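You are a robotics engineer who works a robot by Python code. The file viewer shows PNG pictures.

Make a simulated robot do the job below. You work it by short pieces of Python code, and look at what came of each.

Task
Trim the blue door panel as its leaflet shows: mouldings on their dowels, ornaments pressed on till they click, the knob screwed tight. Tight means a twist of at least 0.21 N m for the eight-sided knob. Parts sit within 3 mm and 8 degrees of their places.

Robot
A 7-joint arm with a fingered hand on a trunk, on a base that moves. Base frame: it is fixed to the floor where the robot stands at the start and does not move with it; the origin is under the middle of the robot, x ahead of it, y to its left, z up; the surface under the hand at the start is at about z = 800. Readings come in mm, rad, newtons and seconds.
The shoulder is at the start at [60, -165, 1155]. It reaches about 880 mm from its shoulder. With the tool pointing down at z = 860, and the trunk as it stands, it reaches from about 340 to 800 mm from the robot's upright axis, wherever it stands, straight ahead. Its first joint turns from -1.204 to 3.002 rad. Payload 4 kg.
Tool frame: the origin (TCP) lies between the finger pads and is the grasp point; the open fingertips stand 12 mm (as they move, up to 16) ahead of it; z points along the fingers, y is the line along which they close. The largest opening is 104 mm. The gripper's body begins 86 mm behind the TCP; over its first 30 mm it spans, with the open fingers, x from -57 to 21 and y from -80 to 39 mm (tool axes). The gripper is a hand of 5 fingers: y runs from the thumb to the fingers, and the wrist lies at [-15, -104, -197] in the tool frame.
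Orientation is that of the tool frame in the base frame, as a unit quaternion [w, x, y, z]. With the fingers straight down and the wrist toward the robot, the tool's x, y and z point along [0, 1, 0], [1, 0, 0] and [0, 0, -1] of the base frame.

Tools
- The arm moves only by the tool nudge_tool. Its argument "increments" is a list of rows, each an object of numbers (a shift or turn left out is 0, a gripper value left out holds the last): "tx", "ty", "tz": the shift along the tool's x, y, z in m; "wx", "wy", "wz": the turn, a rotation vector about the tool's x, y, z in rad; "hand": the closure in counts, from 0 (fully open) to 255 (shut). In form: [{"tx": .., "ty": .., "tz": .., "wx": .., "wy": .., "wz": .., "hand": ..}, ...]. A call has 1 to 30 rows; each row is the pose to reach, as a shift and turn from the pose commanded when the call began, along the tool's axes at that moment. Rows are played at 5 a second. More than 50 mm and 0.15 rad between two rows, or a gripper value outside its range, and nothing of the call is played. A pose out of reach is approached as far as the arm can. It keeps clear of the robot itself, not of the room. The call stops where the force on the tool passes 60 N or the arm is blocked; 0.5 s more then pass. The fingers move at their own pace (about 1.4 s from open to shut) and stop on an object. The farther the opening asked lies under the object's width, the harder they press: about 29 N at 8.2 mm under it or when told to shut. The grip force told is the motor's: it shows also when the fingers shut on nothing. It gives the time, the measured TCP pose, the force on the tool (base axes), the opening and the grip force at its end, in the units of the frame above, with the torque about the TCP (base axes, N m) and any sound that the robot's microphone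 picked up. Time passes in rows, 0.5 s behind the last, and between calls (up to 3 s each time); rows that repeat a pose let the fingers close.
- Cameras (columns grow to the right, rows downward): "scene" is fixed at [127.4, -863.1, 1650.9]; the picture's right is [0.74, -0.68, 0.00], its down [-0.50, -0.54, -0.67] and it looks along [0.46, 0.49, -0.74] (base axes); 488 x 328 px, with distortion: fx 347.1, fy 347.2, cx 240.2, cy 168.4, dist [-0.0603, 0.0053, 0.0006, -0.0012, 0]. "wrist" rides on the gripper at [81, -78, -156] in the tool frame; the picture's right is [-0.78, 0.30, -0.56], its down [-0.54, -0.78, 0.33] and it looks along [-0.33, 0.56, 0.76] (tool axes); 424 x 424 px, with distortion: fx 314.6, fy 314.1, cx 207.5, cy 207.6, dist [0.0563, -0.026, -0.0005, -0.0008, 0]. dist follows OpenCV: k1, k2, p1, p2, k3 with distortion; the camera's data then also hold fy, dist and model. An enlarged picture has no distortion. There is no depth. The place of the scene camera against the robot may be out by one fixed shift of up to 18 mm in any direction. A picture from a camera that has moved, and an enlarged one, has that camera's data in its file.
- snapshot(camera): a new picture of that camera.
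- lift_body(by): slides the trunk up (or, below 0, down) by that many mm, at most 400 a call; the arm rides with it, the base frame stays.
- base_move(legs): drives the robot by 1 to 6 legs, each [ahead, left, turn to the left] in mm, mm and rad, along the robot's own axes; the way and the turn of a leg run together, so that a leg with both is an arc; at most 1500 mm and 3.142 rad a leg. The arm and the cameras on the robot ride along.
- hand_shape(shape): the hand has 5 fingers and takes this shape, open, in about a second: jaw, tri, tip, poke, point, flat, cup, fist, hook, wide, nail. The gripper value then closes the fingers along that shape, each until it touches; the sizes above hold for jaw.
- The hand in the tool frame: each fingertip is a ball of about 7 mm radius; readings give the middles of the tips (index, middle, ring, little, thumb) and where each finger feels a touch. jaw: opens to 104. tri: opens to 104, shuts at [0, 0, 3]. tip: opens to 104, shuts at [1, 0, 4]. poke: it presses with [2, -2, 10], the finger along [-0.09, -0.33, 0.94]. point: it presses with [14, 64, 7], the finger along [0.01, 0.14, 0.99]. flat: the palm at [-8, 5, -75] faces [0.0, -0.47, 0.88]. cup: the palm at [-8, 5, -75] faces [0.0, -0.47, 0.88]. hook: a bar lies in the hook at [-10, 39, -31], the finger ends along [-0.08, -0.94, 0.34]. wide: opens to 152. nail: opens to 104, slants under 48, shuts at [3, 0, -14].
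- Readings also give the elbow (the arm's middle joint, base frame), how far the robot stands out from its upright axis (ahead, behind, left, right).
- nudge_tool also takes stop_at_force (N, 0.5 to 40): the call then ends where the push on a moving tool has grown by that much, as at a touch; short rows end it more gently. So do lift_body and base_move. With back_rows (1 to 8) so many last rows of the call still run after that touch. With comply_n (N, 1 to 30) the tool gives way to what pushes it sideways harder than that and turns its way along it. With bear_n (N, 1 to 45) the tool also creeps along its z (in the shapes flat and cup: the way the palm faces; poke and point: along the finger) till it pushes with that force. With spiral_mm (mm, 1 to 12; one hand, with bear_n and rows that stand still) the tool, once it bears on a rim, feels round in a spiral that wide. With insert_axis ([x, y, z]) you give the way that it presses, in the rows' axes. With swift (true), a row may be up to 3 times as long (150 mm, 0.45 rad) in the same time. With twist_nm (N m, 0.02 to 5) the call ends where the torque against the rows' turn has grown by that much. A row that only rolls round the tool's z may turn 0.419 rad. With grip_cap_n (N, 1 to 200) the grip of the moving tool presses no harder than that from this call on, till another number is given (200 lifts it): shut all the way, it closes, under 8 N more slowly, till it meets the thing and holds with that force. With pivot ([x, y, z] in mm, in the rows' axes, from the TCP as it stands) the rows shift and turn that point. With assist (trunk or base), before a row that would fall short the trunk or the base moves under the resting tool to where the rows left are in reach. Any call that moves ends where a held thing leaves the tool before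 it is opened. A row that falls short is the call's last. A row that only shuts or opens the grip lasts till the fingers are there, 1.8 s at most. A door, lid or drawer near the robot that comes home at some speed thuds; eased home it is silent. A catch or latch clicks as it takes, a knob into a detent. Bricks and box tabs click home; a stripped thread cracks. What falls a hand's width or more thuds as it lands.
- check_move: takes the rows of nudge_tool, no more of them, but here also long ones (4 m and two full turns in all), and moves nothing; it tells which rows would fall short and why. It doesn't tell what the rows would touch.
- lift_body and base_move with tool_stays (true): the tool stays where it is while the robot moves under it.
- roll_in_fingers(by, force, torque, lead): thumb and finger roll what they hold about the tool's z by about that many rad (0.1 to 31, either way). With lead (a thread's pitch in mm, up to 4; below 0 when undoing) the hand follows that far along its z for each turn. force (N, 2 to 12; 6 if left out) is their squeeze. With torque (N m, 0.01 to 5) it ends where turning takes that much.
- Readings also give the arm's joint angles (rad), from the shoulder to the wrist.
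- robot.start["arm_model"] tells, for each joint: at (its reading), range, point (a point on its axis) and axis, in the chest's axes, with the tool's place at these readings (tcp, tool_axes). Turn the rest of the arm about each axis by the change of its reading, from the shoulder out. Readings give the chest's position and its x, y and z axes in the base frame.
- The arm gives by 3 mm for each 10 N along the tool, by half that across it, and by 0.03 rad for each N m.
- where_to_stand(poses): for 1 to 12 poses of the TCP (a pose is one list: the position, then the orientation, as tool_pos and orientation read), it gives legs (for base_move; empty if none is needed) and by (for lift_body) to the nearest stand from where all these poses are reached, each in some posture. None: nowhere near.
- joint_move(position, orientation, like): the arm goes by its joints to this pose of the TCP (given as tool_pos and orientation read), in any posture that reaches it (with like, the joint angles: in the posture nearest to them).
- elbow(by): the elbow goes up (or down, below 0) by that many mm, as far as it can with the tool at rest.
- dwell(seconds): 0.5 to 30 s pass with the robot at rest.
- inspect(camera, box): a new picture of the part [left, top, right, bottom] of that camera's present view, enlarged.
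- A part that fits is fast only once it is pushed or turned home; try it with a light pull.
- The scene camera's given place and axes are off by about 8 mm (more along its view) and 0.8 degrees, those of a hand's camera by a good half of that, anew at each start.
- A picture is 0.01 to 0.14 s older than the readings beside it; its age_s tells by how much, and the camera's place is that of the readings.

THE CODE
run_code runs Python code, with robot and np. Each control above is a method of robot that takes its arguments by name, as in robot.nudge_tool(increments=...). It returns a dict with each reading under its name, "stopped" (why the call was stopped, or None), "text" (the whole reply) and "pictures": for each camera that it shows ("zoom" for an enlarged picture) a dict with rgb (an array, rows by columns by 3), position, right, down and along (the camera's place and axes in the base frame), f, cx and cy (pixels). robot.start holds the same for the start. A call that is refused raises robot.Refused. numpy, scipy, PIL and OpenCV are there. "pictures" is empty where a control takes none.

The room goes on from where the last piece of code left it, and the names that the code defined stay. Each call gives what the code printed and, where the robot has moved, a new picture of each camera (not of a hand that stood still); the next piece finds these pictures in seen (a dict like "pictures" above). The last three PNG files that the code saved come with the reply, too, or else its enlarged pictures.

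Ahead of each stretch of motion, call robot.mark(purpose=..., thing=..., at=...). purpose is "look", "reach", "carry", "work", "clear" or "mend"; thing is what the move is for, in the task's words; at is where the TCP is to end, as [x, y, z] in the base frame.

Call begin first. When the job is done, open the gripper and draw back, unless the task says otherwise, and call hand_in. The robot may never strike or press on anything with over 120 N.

Request:
begin()

```text
The code runs in /workdir/runs/start0.
clock: 0.0
tool_pos: [438.8, -283.0, 1025.2]
orientation: [-0.002, 0.707, 0.707, 0.0]
wrist_force: [-0.5, -0.2, -0.6]
torque: [-0.01, -0.01, -0.01]
width: 103.4
gripper_force: 0.0
shape: jaw
fingertips: [[6.2, 57.6, 3.4], [-10.7, 58.7, 4.4], [-27.9, 59.0, 0.1], [-43.7, 56.6, -20.2], [0.1, -58.7, 2.3]]
joint angles: [0.009, 1.957, 0.049, 2.29, 1.391, -0.906, 0.916]
elbow: [79.6, -478.6, 1284.1]
trunk travel left (down, up): [-650.0, 260.0]
robot x, y, heading: [0.3, -0.3, -0.0]
stands out: [515.0, 240.0, 240.0, 564.0]
chest position: [2.0, -4.5, 1155.9]
chest axes: [[1.0, 0.0, -0.0012], [0.0, 1.0, 0.0035], [0.0012, -0.0035, 1.0]]
at 0 s; pictures: scene, wrist
```

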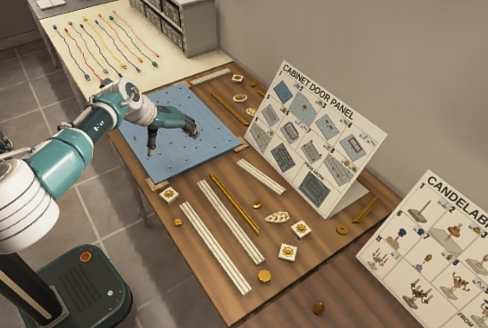

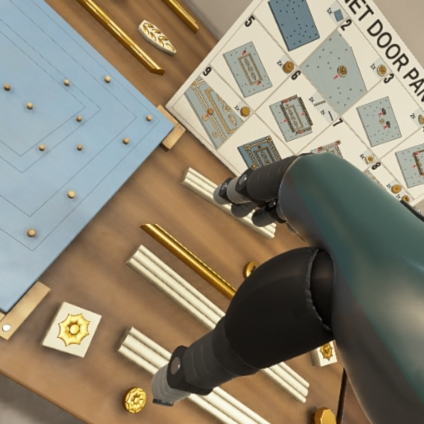

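```python
import json
from PIL import Image
print({k:(v if k not in('pictures',) else None) for k,v in robot.start.items()})
r=robot.inspect(camera='scene',box=[240,55,400,225])
z=r['pictures']['zoom']
print(z['rgb'].shape,{k:v for k,v in z.items() if k!='rgb'})
print(r['text'])
Image.fromarray(z['rgb']).save('leaf.png')
r=robot.inspect(camera='scene',box=[110,55,290,200])
Image.fromarray(r['pictures']['zoom']['rgb']).save('panel.png')
r=robot.inspect(camera='scene',box=[150,150,390,320])
Image.fromarray(r['pictures']['zoom']['rgb']).save('parts.png')
```

```text
{'stopped': None, 'text': 'clock: 0.0\ntool_pos: [438.8, -283.0, 1025.2]\norientation: [-0.002, 0.707, 0.707, 0.0]\nwrist_force: [-0.5, -0.2, -0.6]\ntorque: [-0.01, -0.01, -0.01]\nwidth: 103.4\ngripper_force: 0.0\nshape: jaw\nfingertips: [[6.2, 57.6, 3.4], [-10.7, 58.7, 4.4], [-27.9, 59.0, 0.1], [-43.7, 56.6, -20.2], [0.1, -58.7, 2.3]]\njoint angles: [0.009, 1.957, 0.049, 2.29, 1.391, -0.906, 0.916]\nelbow: [79.6, -478.6, 1284.1]\ntrunk travel left (down, up): [-650.0, 260.0]\nrobot x, y, heading: [0.3, -0.3, -0.0]\nstands out: [515.0, 240.0, 240.0, 564.0]\nchest position: [2.0, -4.5, 1155.9]\nchest axes: [[1.0, 0.0, -0.0012], [0.0, 1.0, 0.0035], [0.0012, -0.0035, 1.0]]', 'clock': 0.0, 'tool_pos': [438.8, -283.0, 1025.2], 'orientation': [-0.002, 0.707, 0.707, 0.0], 'wrist_force': [-0.5, -0.2, -0.6], 'torque': [-0.01, -0.01, -0.01], 'width': 103.4, 'gripper_force': 0.0, 'shape': 'jaw', 'fingertips': [[6.2, 57.6, 3.4], [-10.7, 58.7, 4.4], [-27.9, 59.0, 0.1], [-43.7, 56.6, -20.2], [0.1, -58.7, 2.3]], 'joint angles': [0.009, 1.957, 0.049, 2.29, 1.391, -0.906, 0.916], 'elbow': [79.6, -478.6, 1284.1], 'trunk travel left (down, up)': [-650.0, 260.0], 'robot x, y, heading': [0.3, -0.3, -0.0], 'stands out': [515.0, 240.0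, 240.0, 564.0], 'chest position': [2.0, -4.5, 1155.9], 'chest axes': [[1.0, 0.0, -0.0012], [0.0, 1.0, 0.0035], [0.0012, -0.0035, 1.0]], 'pictures': None, 'arm_model': {'at': [0.00838, 1.95617, 0.04974, 2.28917, 1.39103, -0.9053, 0.91665], 'range': [[-1.15192, 2.96706], [-0.40143, 2.56563], [-2.56563, 2.56563], [0.03491, 2.51327], [-2.86234, 2.86234], [-2.00713, 2.00713], [-3.00197, 3.00197]], 'point': [[58.6, -90.9, 0.3], [58.6, -160.9, 0.5], [58.2, -255.3, 39.2], [77.3, -475.2, 130.5], [167.6, -425.0, 115.7], [331.7, -289.4, 70.5], [364.8, -289.7, 26.7]], 'axis': [[0.0, -1.0, 0.0035], [-1.0, 0.0, -0.0097], [-0.0036, -0.9254, 0.3791], [-0.0586, 0.3786, 0.9237], [0.7539, 0.6233, -0.2077], [0.6333, -0.6055, 0.482], [0.6029, -0.0045, -0.7978]], 'slides': [False, False, False, False, False, False, False], 'tcp': [436.4, -275.5, -126.7], 'tool_axes': [[-0.0003, 1.0, -0.0059], [1.0, 0.0003, 0.0013], [0.0013, -0.0059, -1.0]]}}
(327, 488, 3) {'position': array([ 127.4, -863.1, 1650.9]), 'right': array([ 0.7356, -0.6774,  0.    ]), 'down': array([-0.5019, -0.5449, -0.6717]), 'along': array([ 0.455 ,  0.4941, -0.7408]), 'f': 655.8, 'cx': 89.7, 'cy': 218.9, 'age_s': 0.098}
1.89 times; it has an f, cx and cy of its own
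at 0 s; pictures: leaf.png, panel.png, parts.png
```

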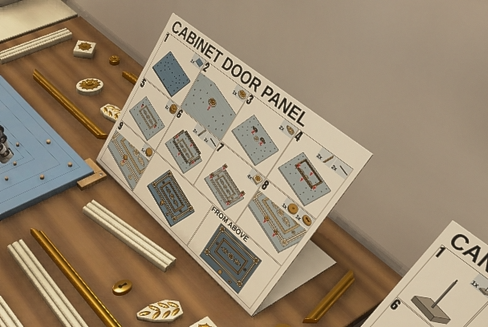

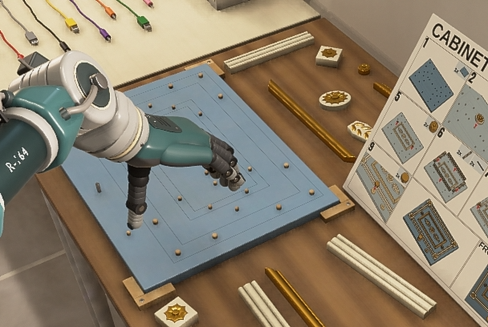

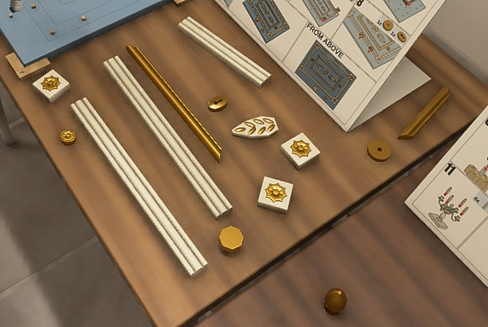

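```python
import cv2
def zoom(cam,box):
    r=robot.inspect(camera=cam,box=[int(round(b)) for b in box])
    return r['pictures']['zoom']
def save(name,rgb,s=1):
    if s!=1: rgb=cv2.resize(rgb,None,fx=s,fy=s,interpolation=cv2.INTER_CUBIC)
    Image.fromarray(rgb).save(name)
def mosaic(cam,x0,y0,nx,ny,w,h):
    rows=[]
    for j in range(ny):
        row=[]
        for i in range(nx):
            z=zoom(cam,[x0+i*w,y0+j*h,x0+(i+1)*w,y0+(j+1)*h]); row.append(z)
        rows.append(row)
    return rows
z=zoom('scene',[255,70,335,124]);print(z['rgb'].shape,z['f'],z['cx'],z['cy']);save('a.png',z['rgb'],2)
z=zoom('scene',[300,105,380,159]);save('b.png',z['rgb'],2)
z=zoom('scene',[245,105,325,159]);save('c.png',z['rgb'],2)
```

```text
(327, 488, 3) 2066.2 -85.4 592.2
at 0 s; pictures: a.png, b.png, c.png
```

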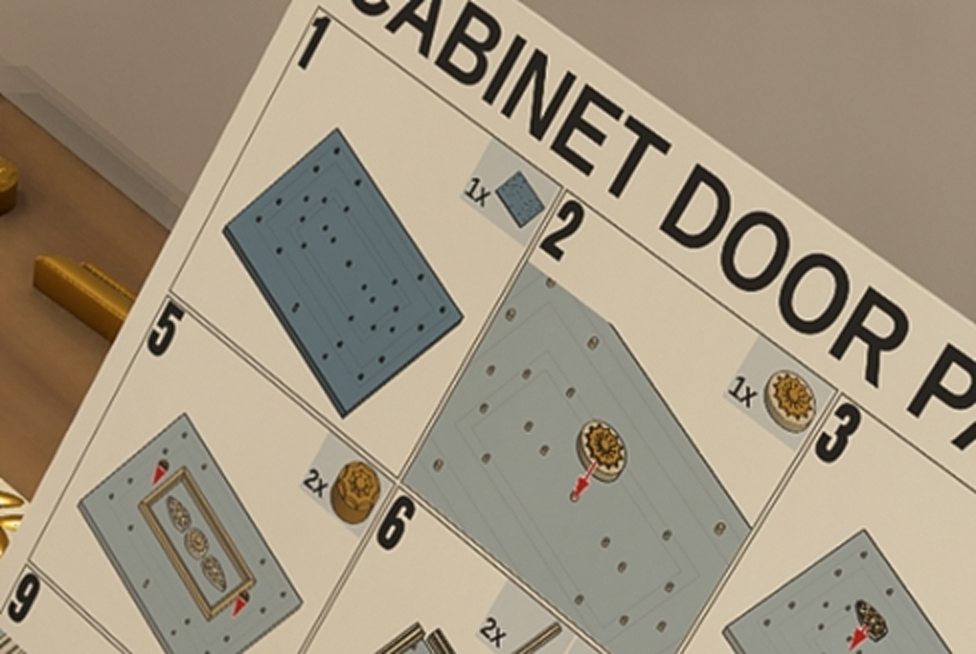

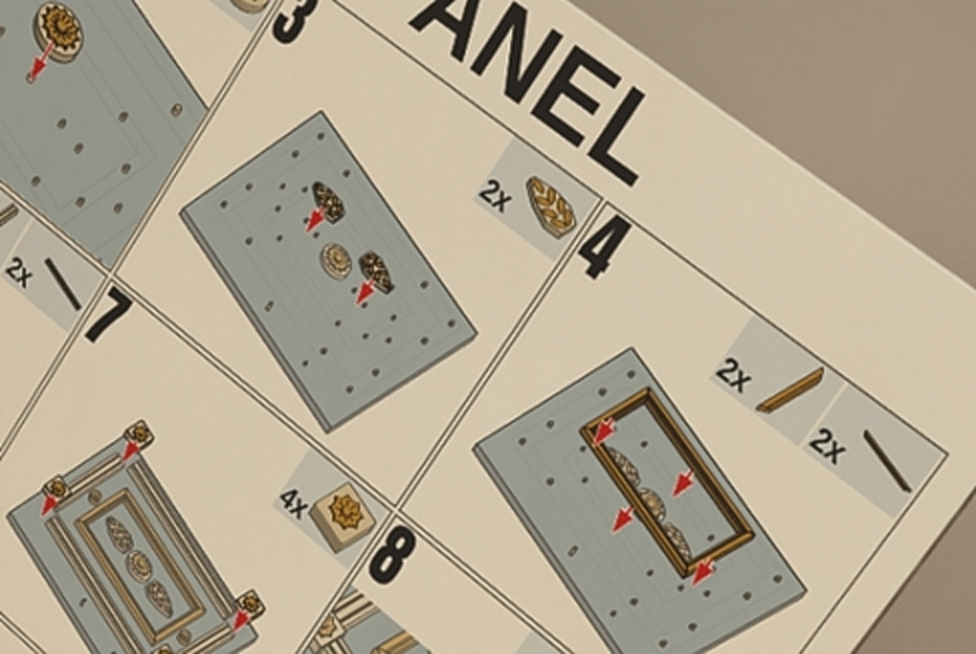

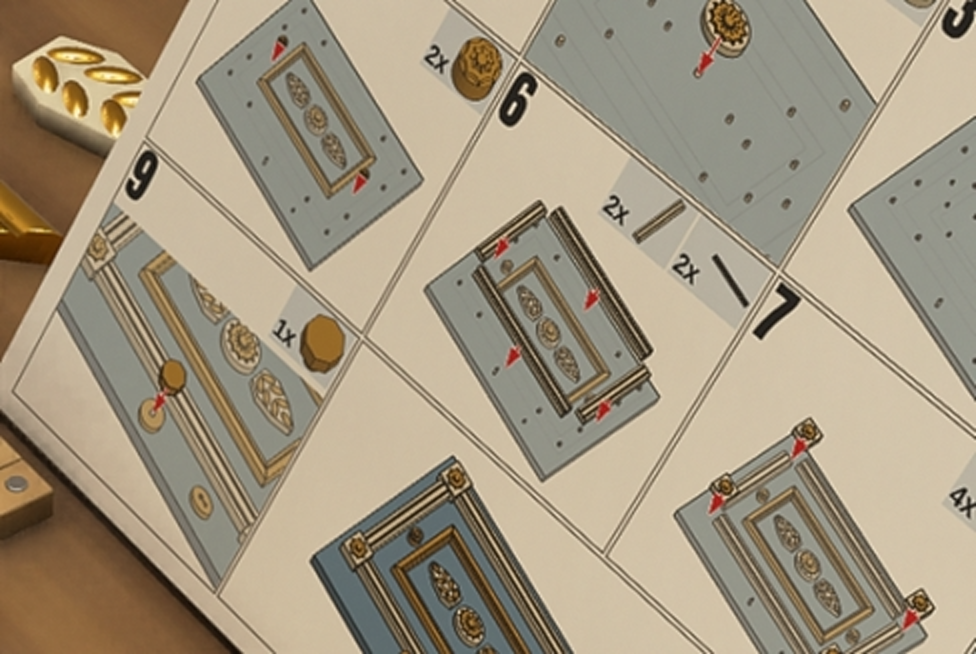

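```python
z=zoom('scene',[305,140,385,194]);save('a.png',z['rgb'],2)
z=zoom('scene',[275,165,355,219]);save('b.png',z['rgb'],2)
z=zoom('scene',[245,130,325,184]);save('c.png',z['rgb'],2)
```

```text
at 0 s; pictures: a.png, b.png, c.png
```

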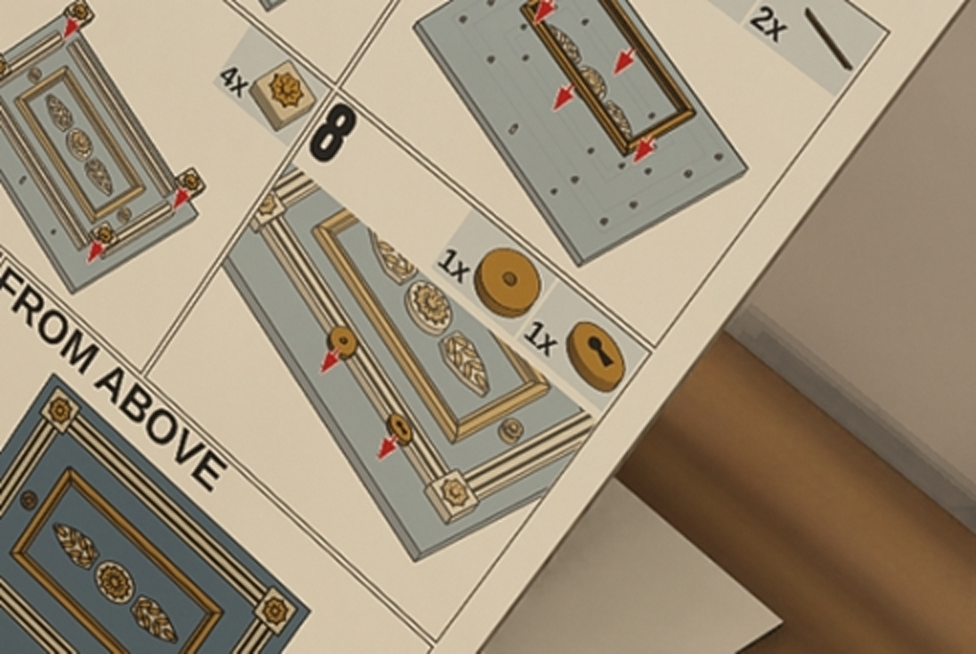

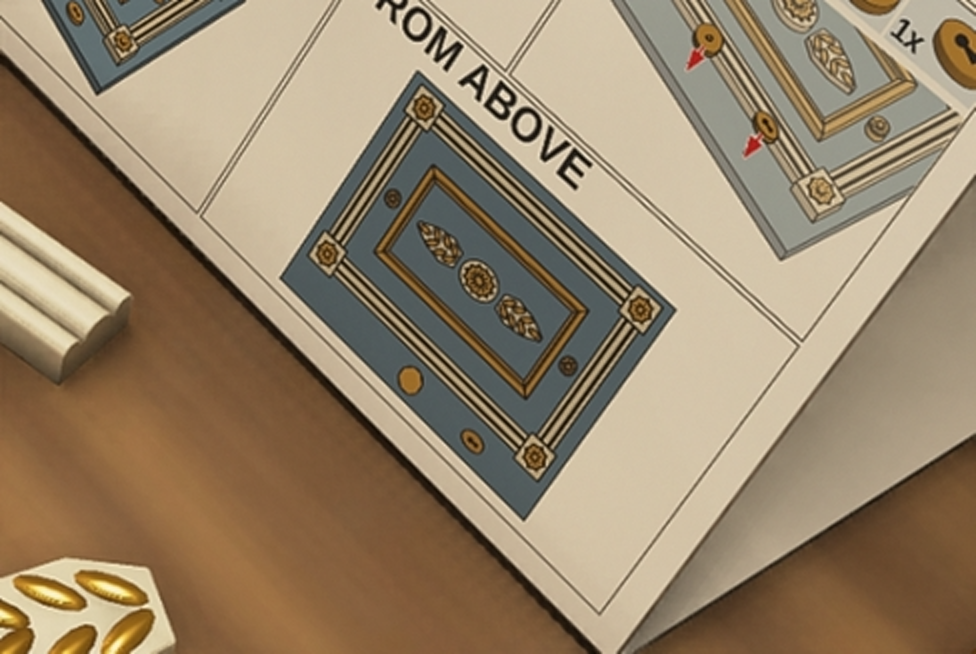

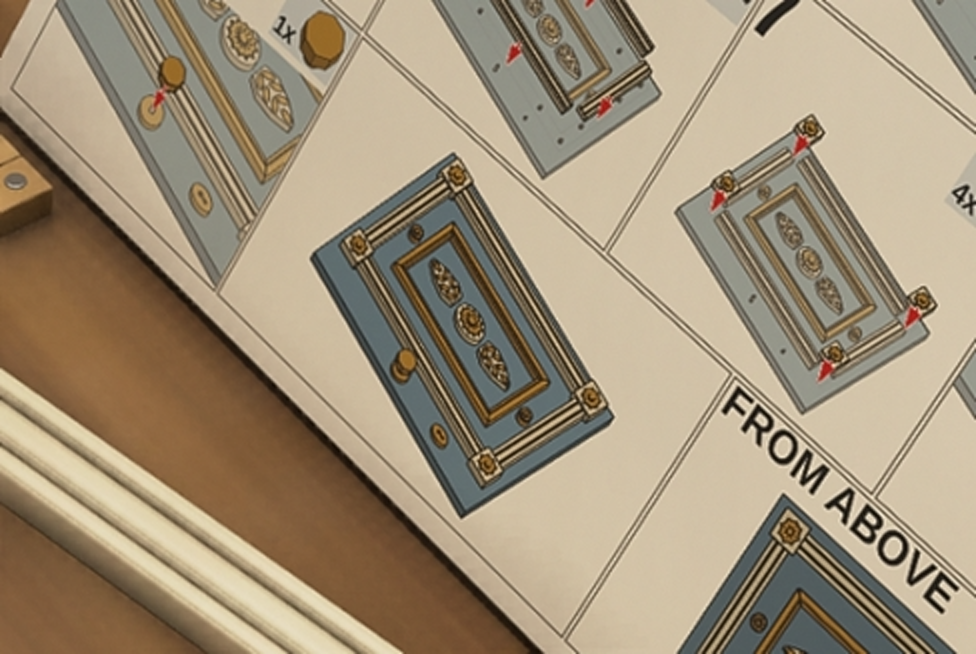

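```python
def proj(c,P):
    P=np.asarray(P,float); d=P-np.array(c['position'])
    x=d@np.array(c['right']); y=d@np.array(c['down']); zz=d@np.array(c['along'])
    x=x/zz;y=y/zz
    if c.get('dist') is not None:
        k1,k2,p1,p2,k3=c['dist']; r2=x*x+y*y; g=1+k1*r2+k2*r2*r2+k3*r2**3
        x,y=x*g+2*p1*x*y+p2*(r2+2*x*x), y*g+p1*(r2+2*y*y)+2*p2*x*y
    return np.stack([c['f']*x+c['cx'],c.get('fy',c['f'])*y+c['cy']],-1)
def ray(c,uv):
    uv=np.asarray(uv,float)
    x=(uv[...,0]-c['cx'])/c['f']; y=(uv[...,1]-c['cy'])/c.get('fy',c['f'])
    if c.get('dist') is not None:
        K=np.eye(3); p=cv2.undistortPoints(np.stack([x,y],-1).reshape(-1,1,2),K,np.array(c['dist'],float)).reshape(x.shape+(2,))
        x,y=p[...,0],p[...,1]
    return x[...,None]*np.array(c['right'])+y[...,None]*np.array(c['down'])+np.array(c['along'])
def hit(c,uv,z):
    d=ray(c,uv); p=np.array(c['position']); t=(z-p[2])/d[...,2]
    return p+d*t[...,None]
def ortho(cams,xr,yr,z,s):
    # picture: up = +x, left = +y ; s px per mm
    H=int((xr[1]-xr[0])*s);W=int((yr[1]-yr[0])*s)
    X=xr[1]-(np.arange(H)+.5)/s; Y=yr[1]-(np.arange(W)+.5)/s
    P=np.stack([np.repeat(X[:,None],W,1),np.repeat(Y[None],H,0),np.full((H,W),float(z))],-1)
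    out=np.zeros((H,W,3),np.uint8); best=np.full((H,W),-1e9)
    for c in cams:
        uv=proj(c,P).astype(np.float32); h,w=c['rgb'].shape[:2]
        m=np.minimum(np.minimum(uv[...,0],w-1-uv[...,0]),np.minimum(uv[...,1],h-1-uv[...,1]))
        fr=((P-np.array(c['position']))@np.array(c['along']))>0
        im=cv2.remap(c['rgb'],uv[...,0],uv[...,1],cv2.INTER_CUBIC)
        k=(m>0)&(m>best)&fr; out[k]=im[k]; best[k]=m[k]
    return out
def grid(img,xr,yr,s,step=50,col=(255,255,255)):
    im=img.copy(); ov=im.copy()
    for x in np.arange(np.ceil(xr[0]/step)*step,xr[1],step):
        r=int(round((xr[1]-x)*s-.5)); cv2.line(ov,(0,r),(im.shape[1],r),col,1)
    for y in np.arange(np.ceil(yr[0]/step)*step,yr[1],step):
        c=int(round((yr[1]-y)*s-.5)); cv2.line(ov,(c,0),(c,im.shape[0]),col,1)
    im=cv2.addWeighted(im,.7,ov,.3,0)
    for x in np.arange(np.ceil(xr[0]/step)*step,xr[1],step):
        r=int((xr[1]-x)*s); cv2.putText(im,'%g'%x,(2,r-2),0,.42,(0,255,255),1)
    for y in np.arange(np.ceil(yr[0]/step)*step,yr[1],step):
        c=int((yr[1]-y)*s); cv2.putText(im,'%g'%y,(c+2,12),0,.42,(0,255,255),1)
    return im
def scene_tiles(x0=100,x1=400,y0=55,y1=328):
    T=[]
    for y in range(y0,y1-20,46):
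        for x in range(x0,x1-20,70):
            yy=min(y,328-54); T.append(zoom('scene',[x,yy,x+80,yy+54]))
    return T
T0=scene_tiles()
print(len(T0), seen['scene'].keys() if 'seen' in globals() else None)
xr=(280,900);yr=(-680,420)
o=ortho(T0,xr,yr,800,1.5)
save('a.png',grid(o,xr,yr,1.5))
```

```text
24 dict_keys(['position', 'right', 'down', 'along', 'f', 'cx', 'cy', 'fy', 'dist', 'model', 'age_s', 'rgb'])
at 0 s; pictures: a.png
```

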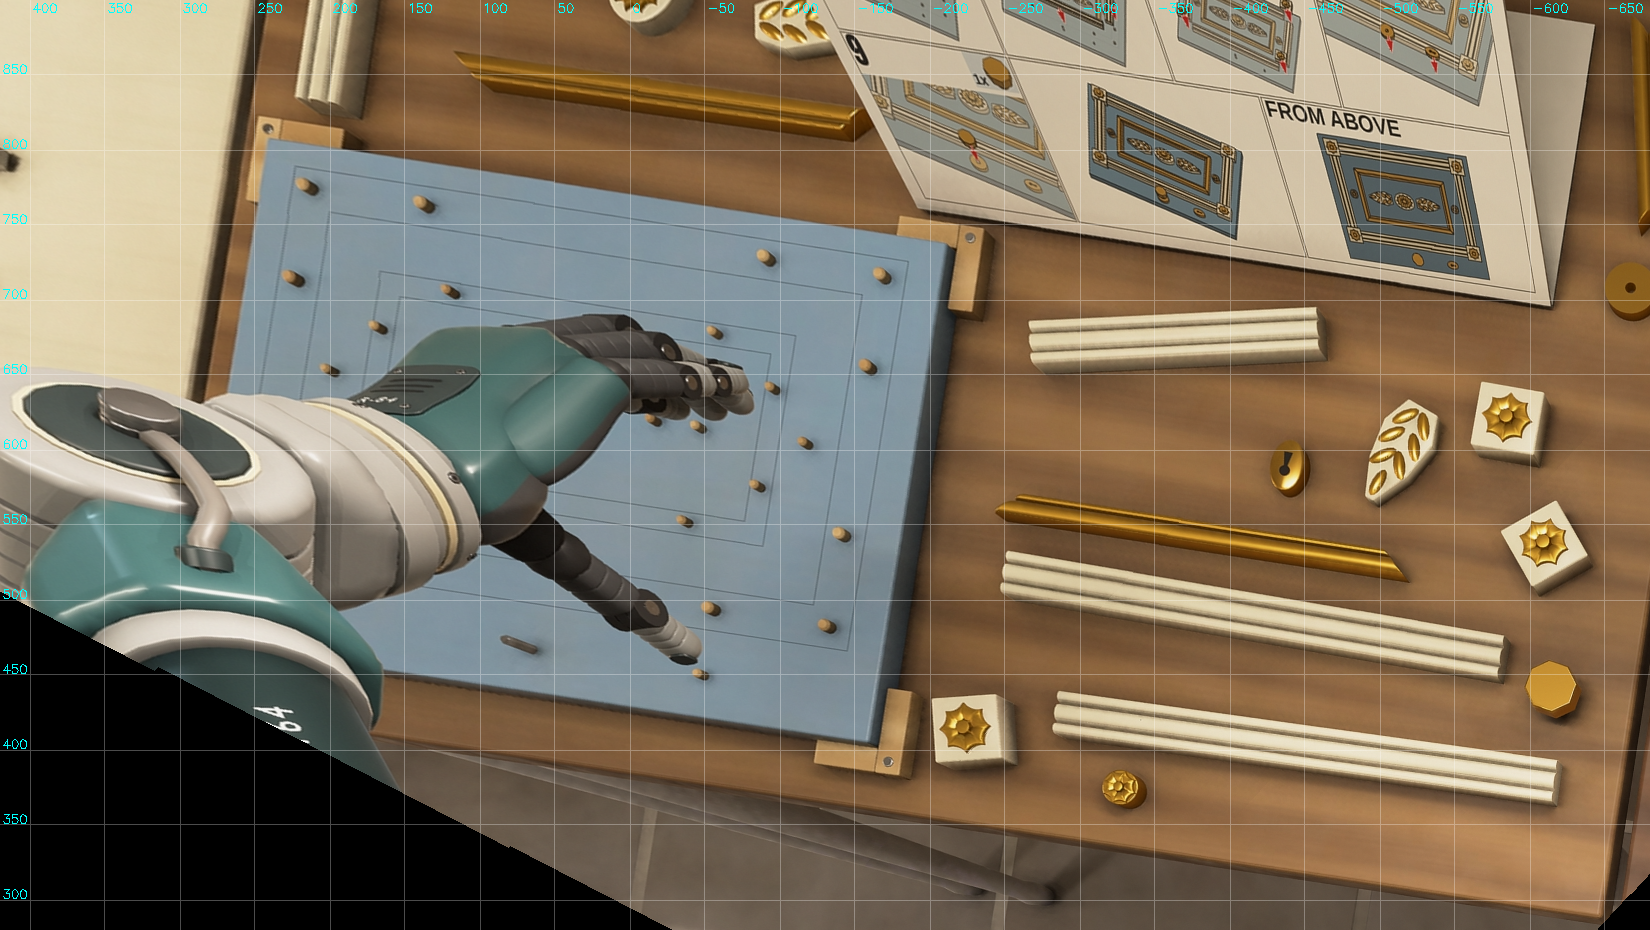

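```python
xr=(650,1150);yr=(-780,320)
o=ortho(T0,xr,yr,800,1.5)
save('a.png',grid(o,xr,yr,1.5))
z=zoom('scene',[185,62,265,116]);save('b.png',z['rgb'],2)
z=zoom('scene',[205,85,285,139]);save('c.png',z['rgb'],2)
```

```text
at 0 s; pictures: a.png, b.png, c.png
```

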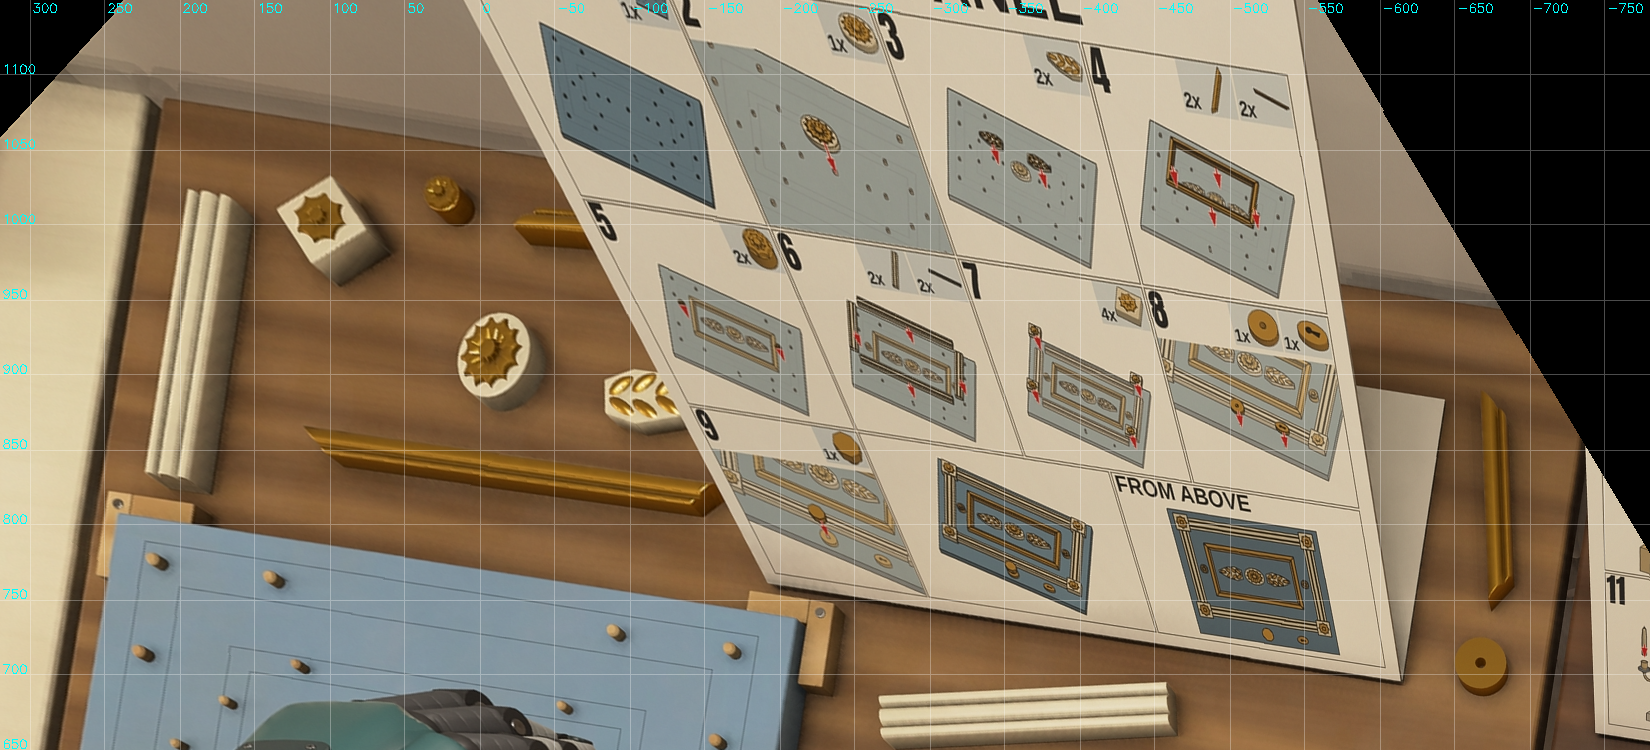

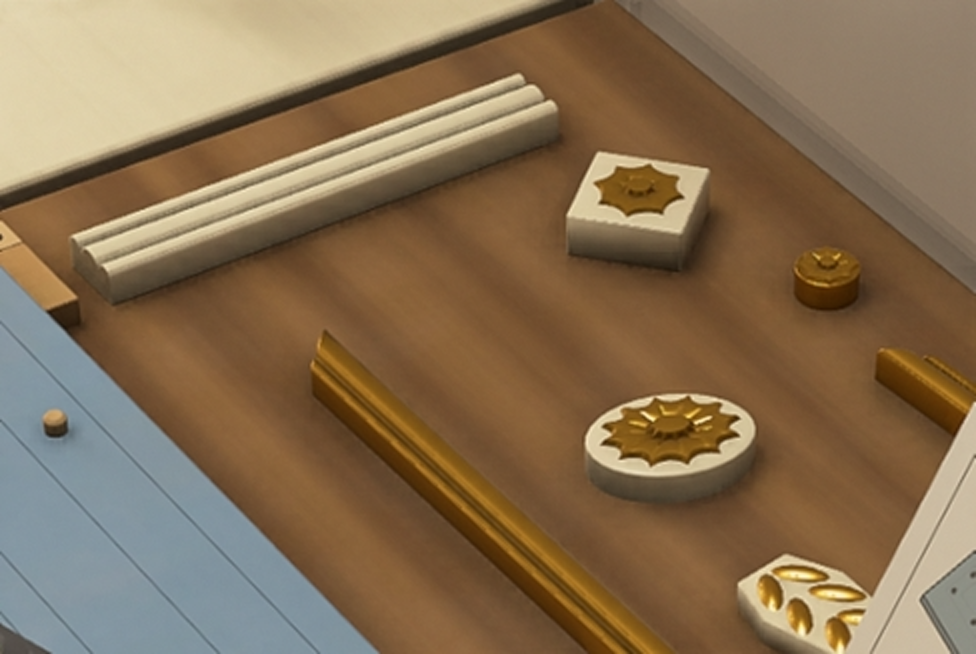

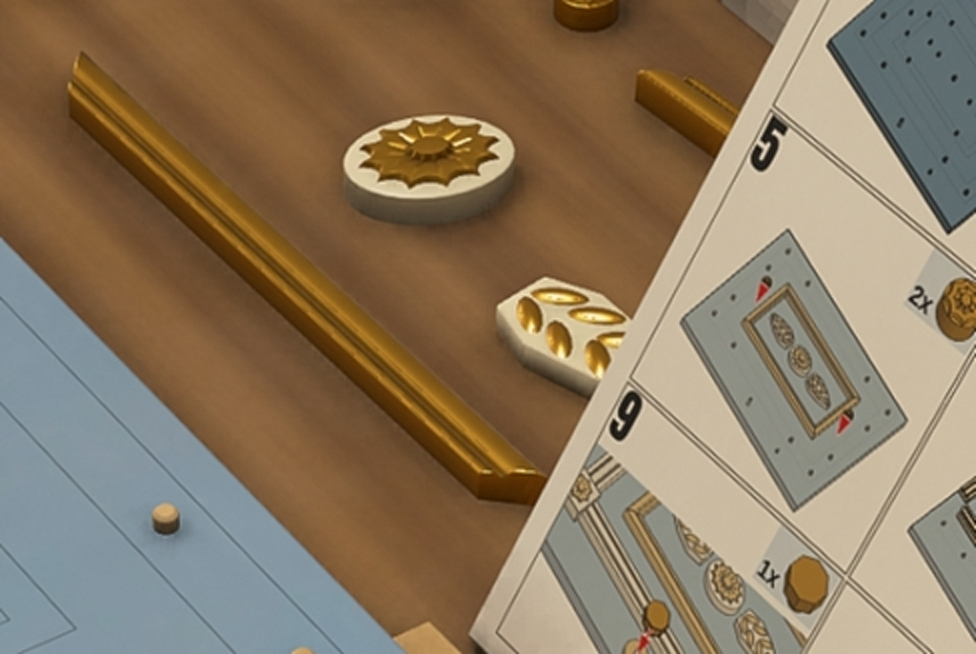

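```python
import time
zs=[zoom('scene',[275,165,355,219]) for _ in range(4)]
im=np.mean([z['rgb'].astype(float) for z in zs],0).astype(np.uint8)
src=np.float32([[418,70],[677,310],[525,520],[281,276]])/2-0.25
dst=np.float32([[40,40],[40+460*2.5,40],[40+460*2.5,40+330*2.5],[40,40+330*2.5]])
Hm=cv2.getPerspectiveTransform(src,dst)
save('a.png',cv2.warpPerspective(im,Hm,(1230,905),flags=cv2.INTER_CUBIC))
z=zoom('wrist',[0,0,212,212]);print(z['rgb'].shape,{k:v for k,v in z.items() if k!='rgb'});save('b.png',z['rgb'],2)
z=zoom('scene',[0,150,240,328]);save('c.png',z['rgb'],2)
print({k:v for k,v in robot.start['pictures']['wrist'].items() if k!='rgb'})
```

```text
(424, 424, 3) {'position': array([ 362.5, -202.1, 1181. ]), 'right': array([ 0.2974, -0.7766,  0.5555]), 'down': array([-0.7756, -0.5358, -0.3336]), 'along': array([ 0.5566, -0.3317, -0.7616]), 'f': 640.4, 'cx': 414.3, 'cy': 415.0, 'age_s': 0.035}
{'position': array([ 362.5, -202.1, 1181. ]), 'right': array([ 0.2974, -0.7766,  0.5555]), 'down': array([-0.7756, -0.5358, -0.3336]), 'along': array([ 0.5566, -0.3317, -0.7616]), 'f': 314.6, 'cx': 207.5, 'cy': 207.6, 'fy': 314.1, 'dist': array([ 0.0563, -0.026 , -0.0005, -0.0008,  0.    ]), 'model': 'radial', 'age_s': 0.035}
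at 0 s; pictures: a.png, b.png, c.png
```

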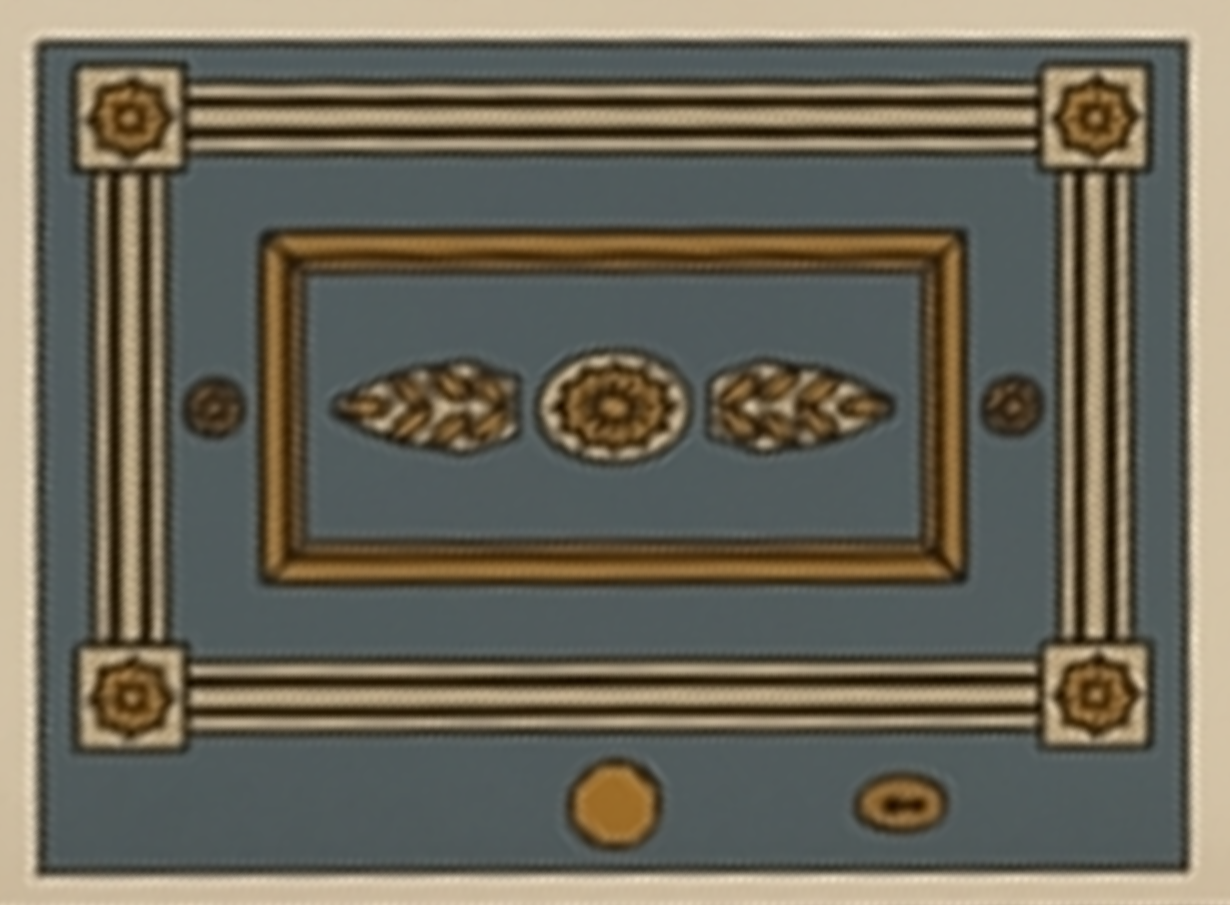

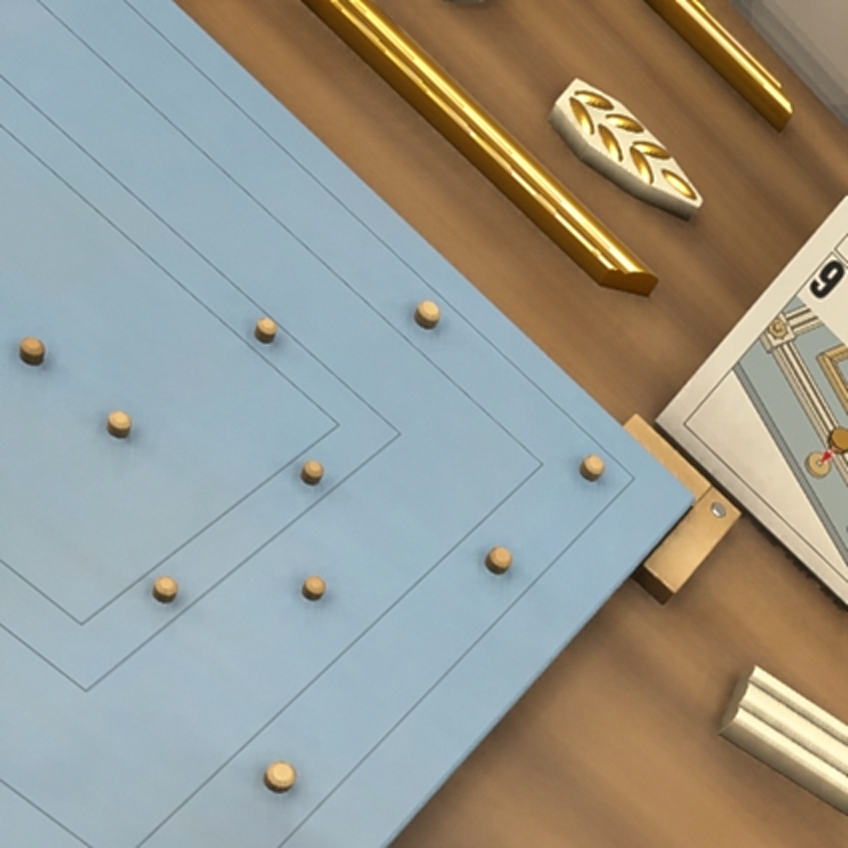

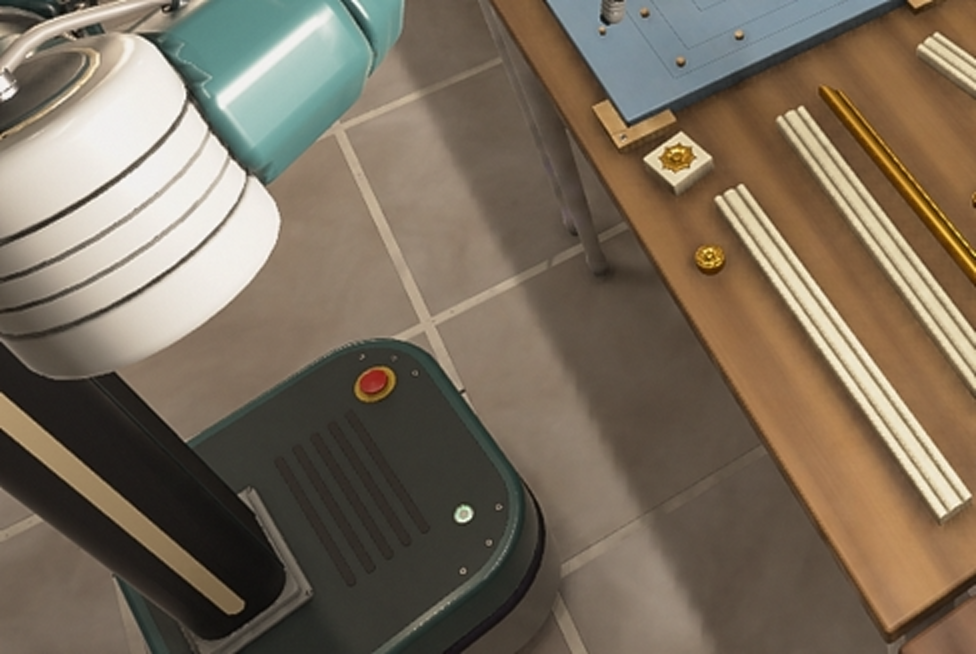

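```python
def wrist_tiles(n=4,box=(0,0,424,424),ov=10):
    x0,y0,x1,y1=box; w=((x1-x0)+(n-1)*ov)/n; h=((y1-y0)+(n-1)*ov)/n
    return [zoom('wrist',[x0+i*(w-ov),y0+j*(h-ov),x0+i*(w-ov)+w,y0+j*(h-ov)+h]) for j in range(n) for i in range(n)]
W0=wrist_tiles(5)
xr=(330,1050);yr=(-420,260)
o1=ortho(W0,xr,yr,818,1.6);o2=ortho(T0,xr,yr,818,1.6)
save('a.png',grid(o1,xr,yr,1.6));save('b.png',cv2.addWeighted(o1,.5,o2,.5,0))
print([round(w['f']) for w in W0])
```

```text
[1466, 1452, 1462, 1452, 1466, 1449, 1446, 1448, 1446, 1449, 1461, 1451, 1449, 1451, 1460, 1451, 1446, 1448, 1446, 1449, 1466, 1453, 1462, 1452, 1466]
at 0 s; pictures: a.png, b.png
```

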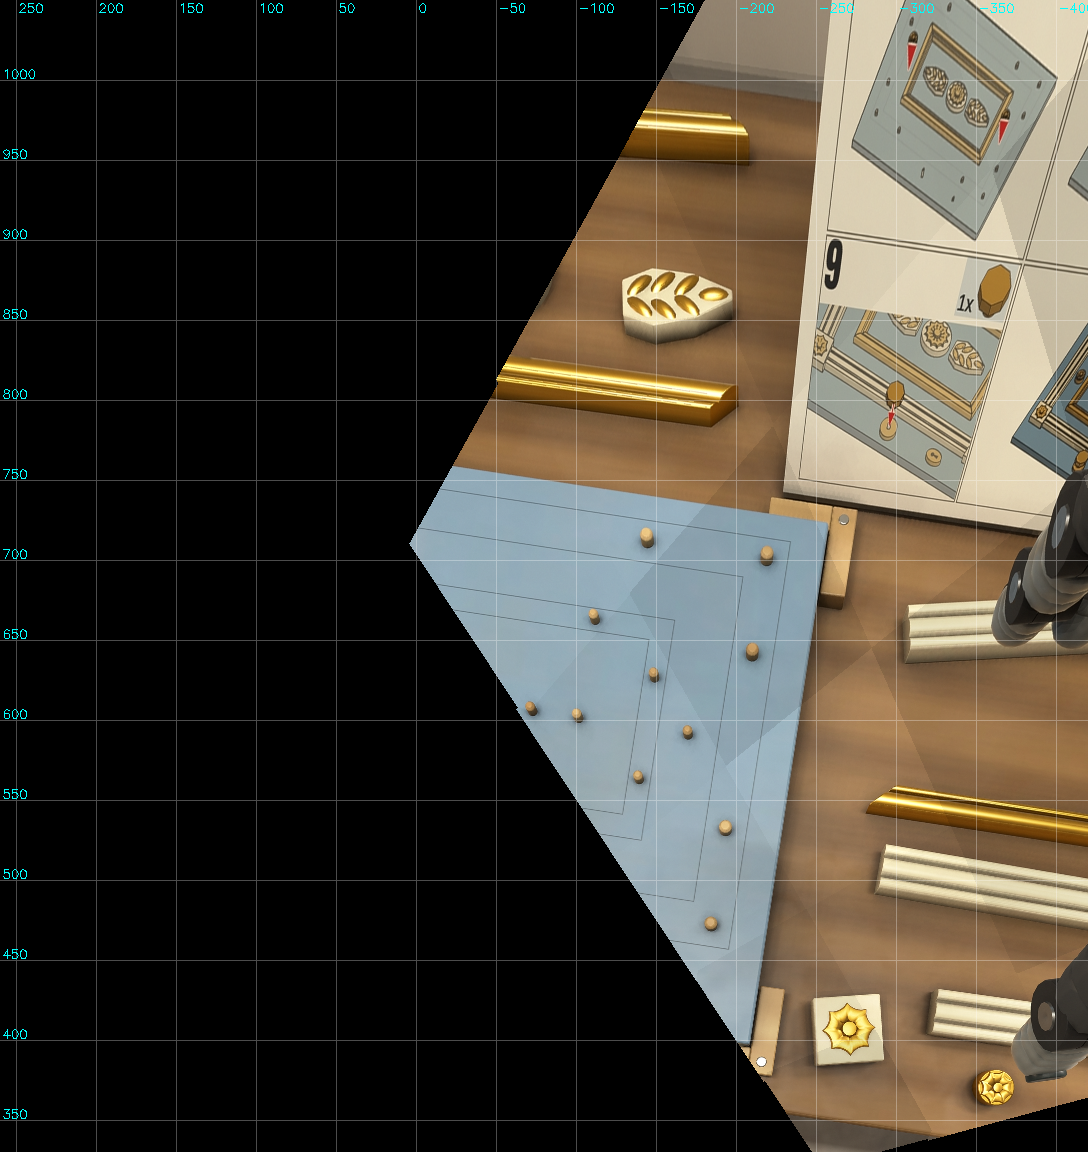

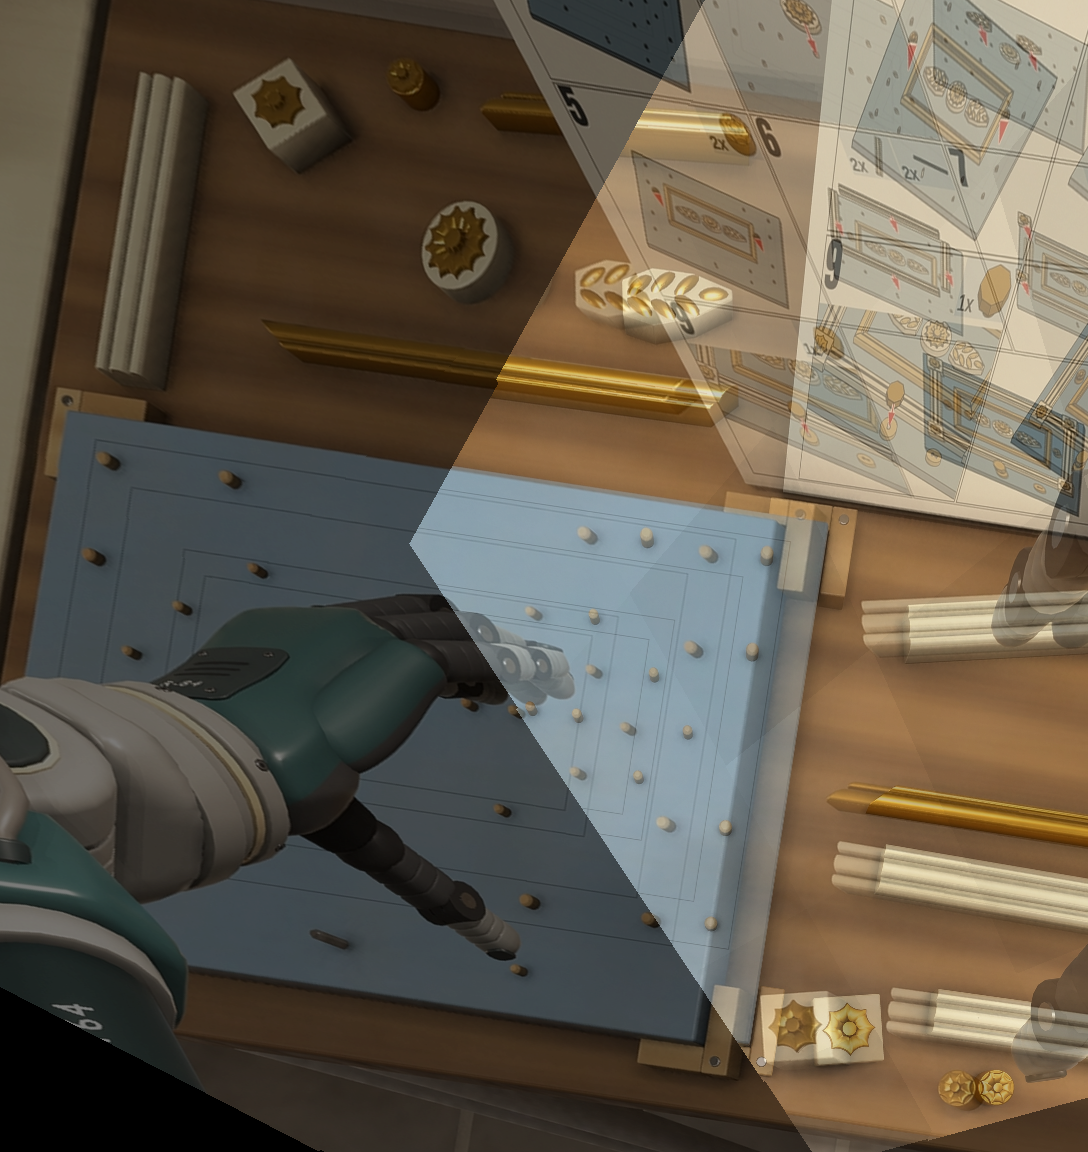

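```python
from scipy.spatial.transform import Rotation as Rot
from scipy.optimize import least_squares
from scipy.ndimage import map_coordinates, gaussian_filter
import pickle
np.set_printoptions(precision=3,suppress=True,linewidth=160)
CAL={'scene':np.zeros(6),'wrist':np.zeros(6)}
def camR(c):
    R=np.stack([c['right'],c['down'],c['along']],1).astype(float); u,s,vt=np.linalg.svd(R); return u@vt
def corr(c,k,extra=None):
    k=CAL[k] if isinstance(k,str) else k
    if extra is not None: k=k+extra
    R=camR(c); R2=R@Rot.from_rotvec(k[3:]).as_matrix(); d=dict(c)
    d['position']=np.array(c['position'],float)+R@k[:3]; d['right'],d['down'],d['along']=R2[:,0],R2[:,1],R2[:,2]; return d
def q2R(q): return Rot.from_quat([q[1],q[2],q[3],q[0]]).as_matrix()
def R2q(R):
    q=Rot.from_matrix(R).as_quat(); return [float(q[3]),float(q[0]),float(q[1]),float(q[2])]
def pan(PP,uvw):
    uvw=np.asarray(uvw,float); x0,y0,z0,a=PP
    eu=np.array([np.sin(a),-np.cos(a),0]); ev=np.array([np.cos(a),np.sin(a),0])
    return np.array([x0,y0,z0])+uvw[...,0:1]*eu+uvw[...,1:2]*ev+uvw[...,2:3]*np.array([0,0,1.])
# hand-picked corners in the top-down pictures (px -> mm at z 818)
def opx(p): return np.array([1050-(p[1]+.5)/1.6,260-(p[0]+.5)/1.6,818])
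w0=W0[0]; s0=T0[0]
def norm_xy(c,P):
    d=(np.asarray(P,float)-c['position'])@camR(c); return d[...,:2]/d[...,2:3]
cw={(0,1,1):(790,541),(0,1,-1):(728,949),(1,1,1):(742,576),(1,1,-1):(694,901),(2,1,1):(674,620),(2,1,-1):(641,840),(3,1,1):(649,640),(3,1,-1):(623,814)}
cs={(0,1,1):(736,539),(1,1,1):(687,574),(1,1,-1):(637,900),(0,-1,1):(95,440),(1,-1,1):(131,488),(2,-1,1):(185,549),(3,-1,1):(204,576),(2,1,1):(617,616),(2,1,-1):(584,836),(3,1,-1):(566,810)}
def f(x):
    PP=x[:4];ab=x[4:12].reshape(4,2);ks=x[12:18];r=[]
    for (i,su,sv),p in cw.items(): r+=list((norm_xy(w0,pan(PP,[su*ab[i,0],sv*ab[i,1],0]))-norm_xy(w0,opx(p)))*600)
    for (i,su,sv),p in cs.items(): r+=list((norm_xy(corr(s0,ks),pan(PP,[su*ab[i,0],sv*ab[i,1],0]))-norm_xy(s0,opx(p)))*1500)
    r+=list(ks[:3]/12)+list(ks[3:]/.01)+[(PP[2]-818)/5]
    return np.array(r)
x=np.r_[615,0,818,-.15,208,130,180,103,140,70,125,55,np.zeros(6)]
s=least_squares(f,x);print(s.x,np.abs(s.fun).max())
PP=s.x[:4];AB=s.x[4:12].reshape(4,2);CAL['scene']=s.x[12:18]
st=robot.start;Rt=q2R(st['orientation']);tips=np.array(st['tool_pos'])+np.array(st['fingertips'])@Rt.T
def tipview(cam,box,tips,r=7):
    z=corr(zoom(cam,box),cam); im=cv2.resize(z['rgb'],None,fx=2,fy=2,interpolation=cv2.INTER_CUBIC)
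    for t in tips:
        uv=proj(z,t)*2+.5; rr=2*r*z['f']/np.linalg.norm(t-z['position'])
        cv2.circle(im,(int(uv[0]*16),int(uv[1]*16)),int(rr*16),(255,0,0),1,cv2.LINE_AA,4)
    return im
save('a.png',tipview('scene',[135,110,215,164],tips))
save('b.png',np.hstack([tipview('wrist',[190,160,280,250],tips),tipview('wrist',[125,334,215,424],tips)]))
```

```text
[610.758 -20.487 821.832  -0.149 196.264 127.415 170.584 101.476 132.715  68.722 119.32   54.365   8.358   9.12   -5.078  -0.007   0.009  -0.006] 0.9241015311175216
at 0 s; pictures: a.png, b.png
```

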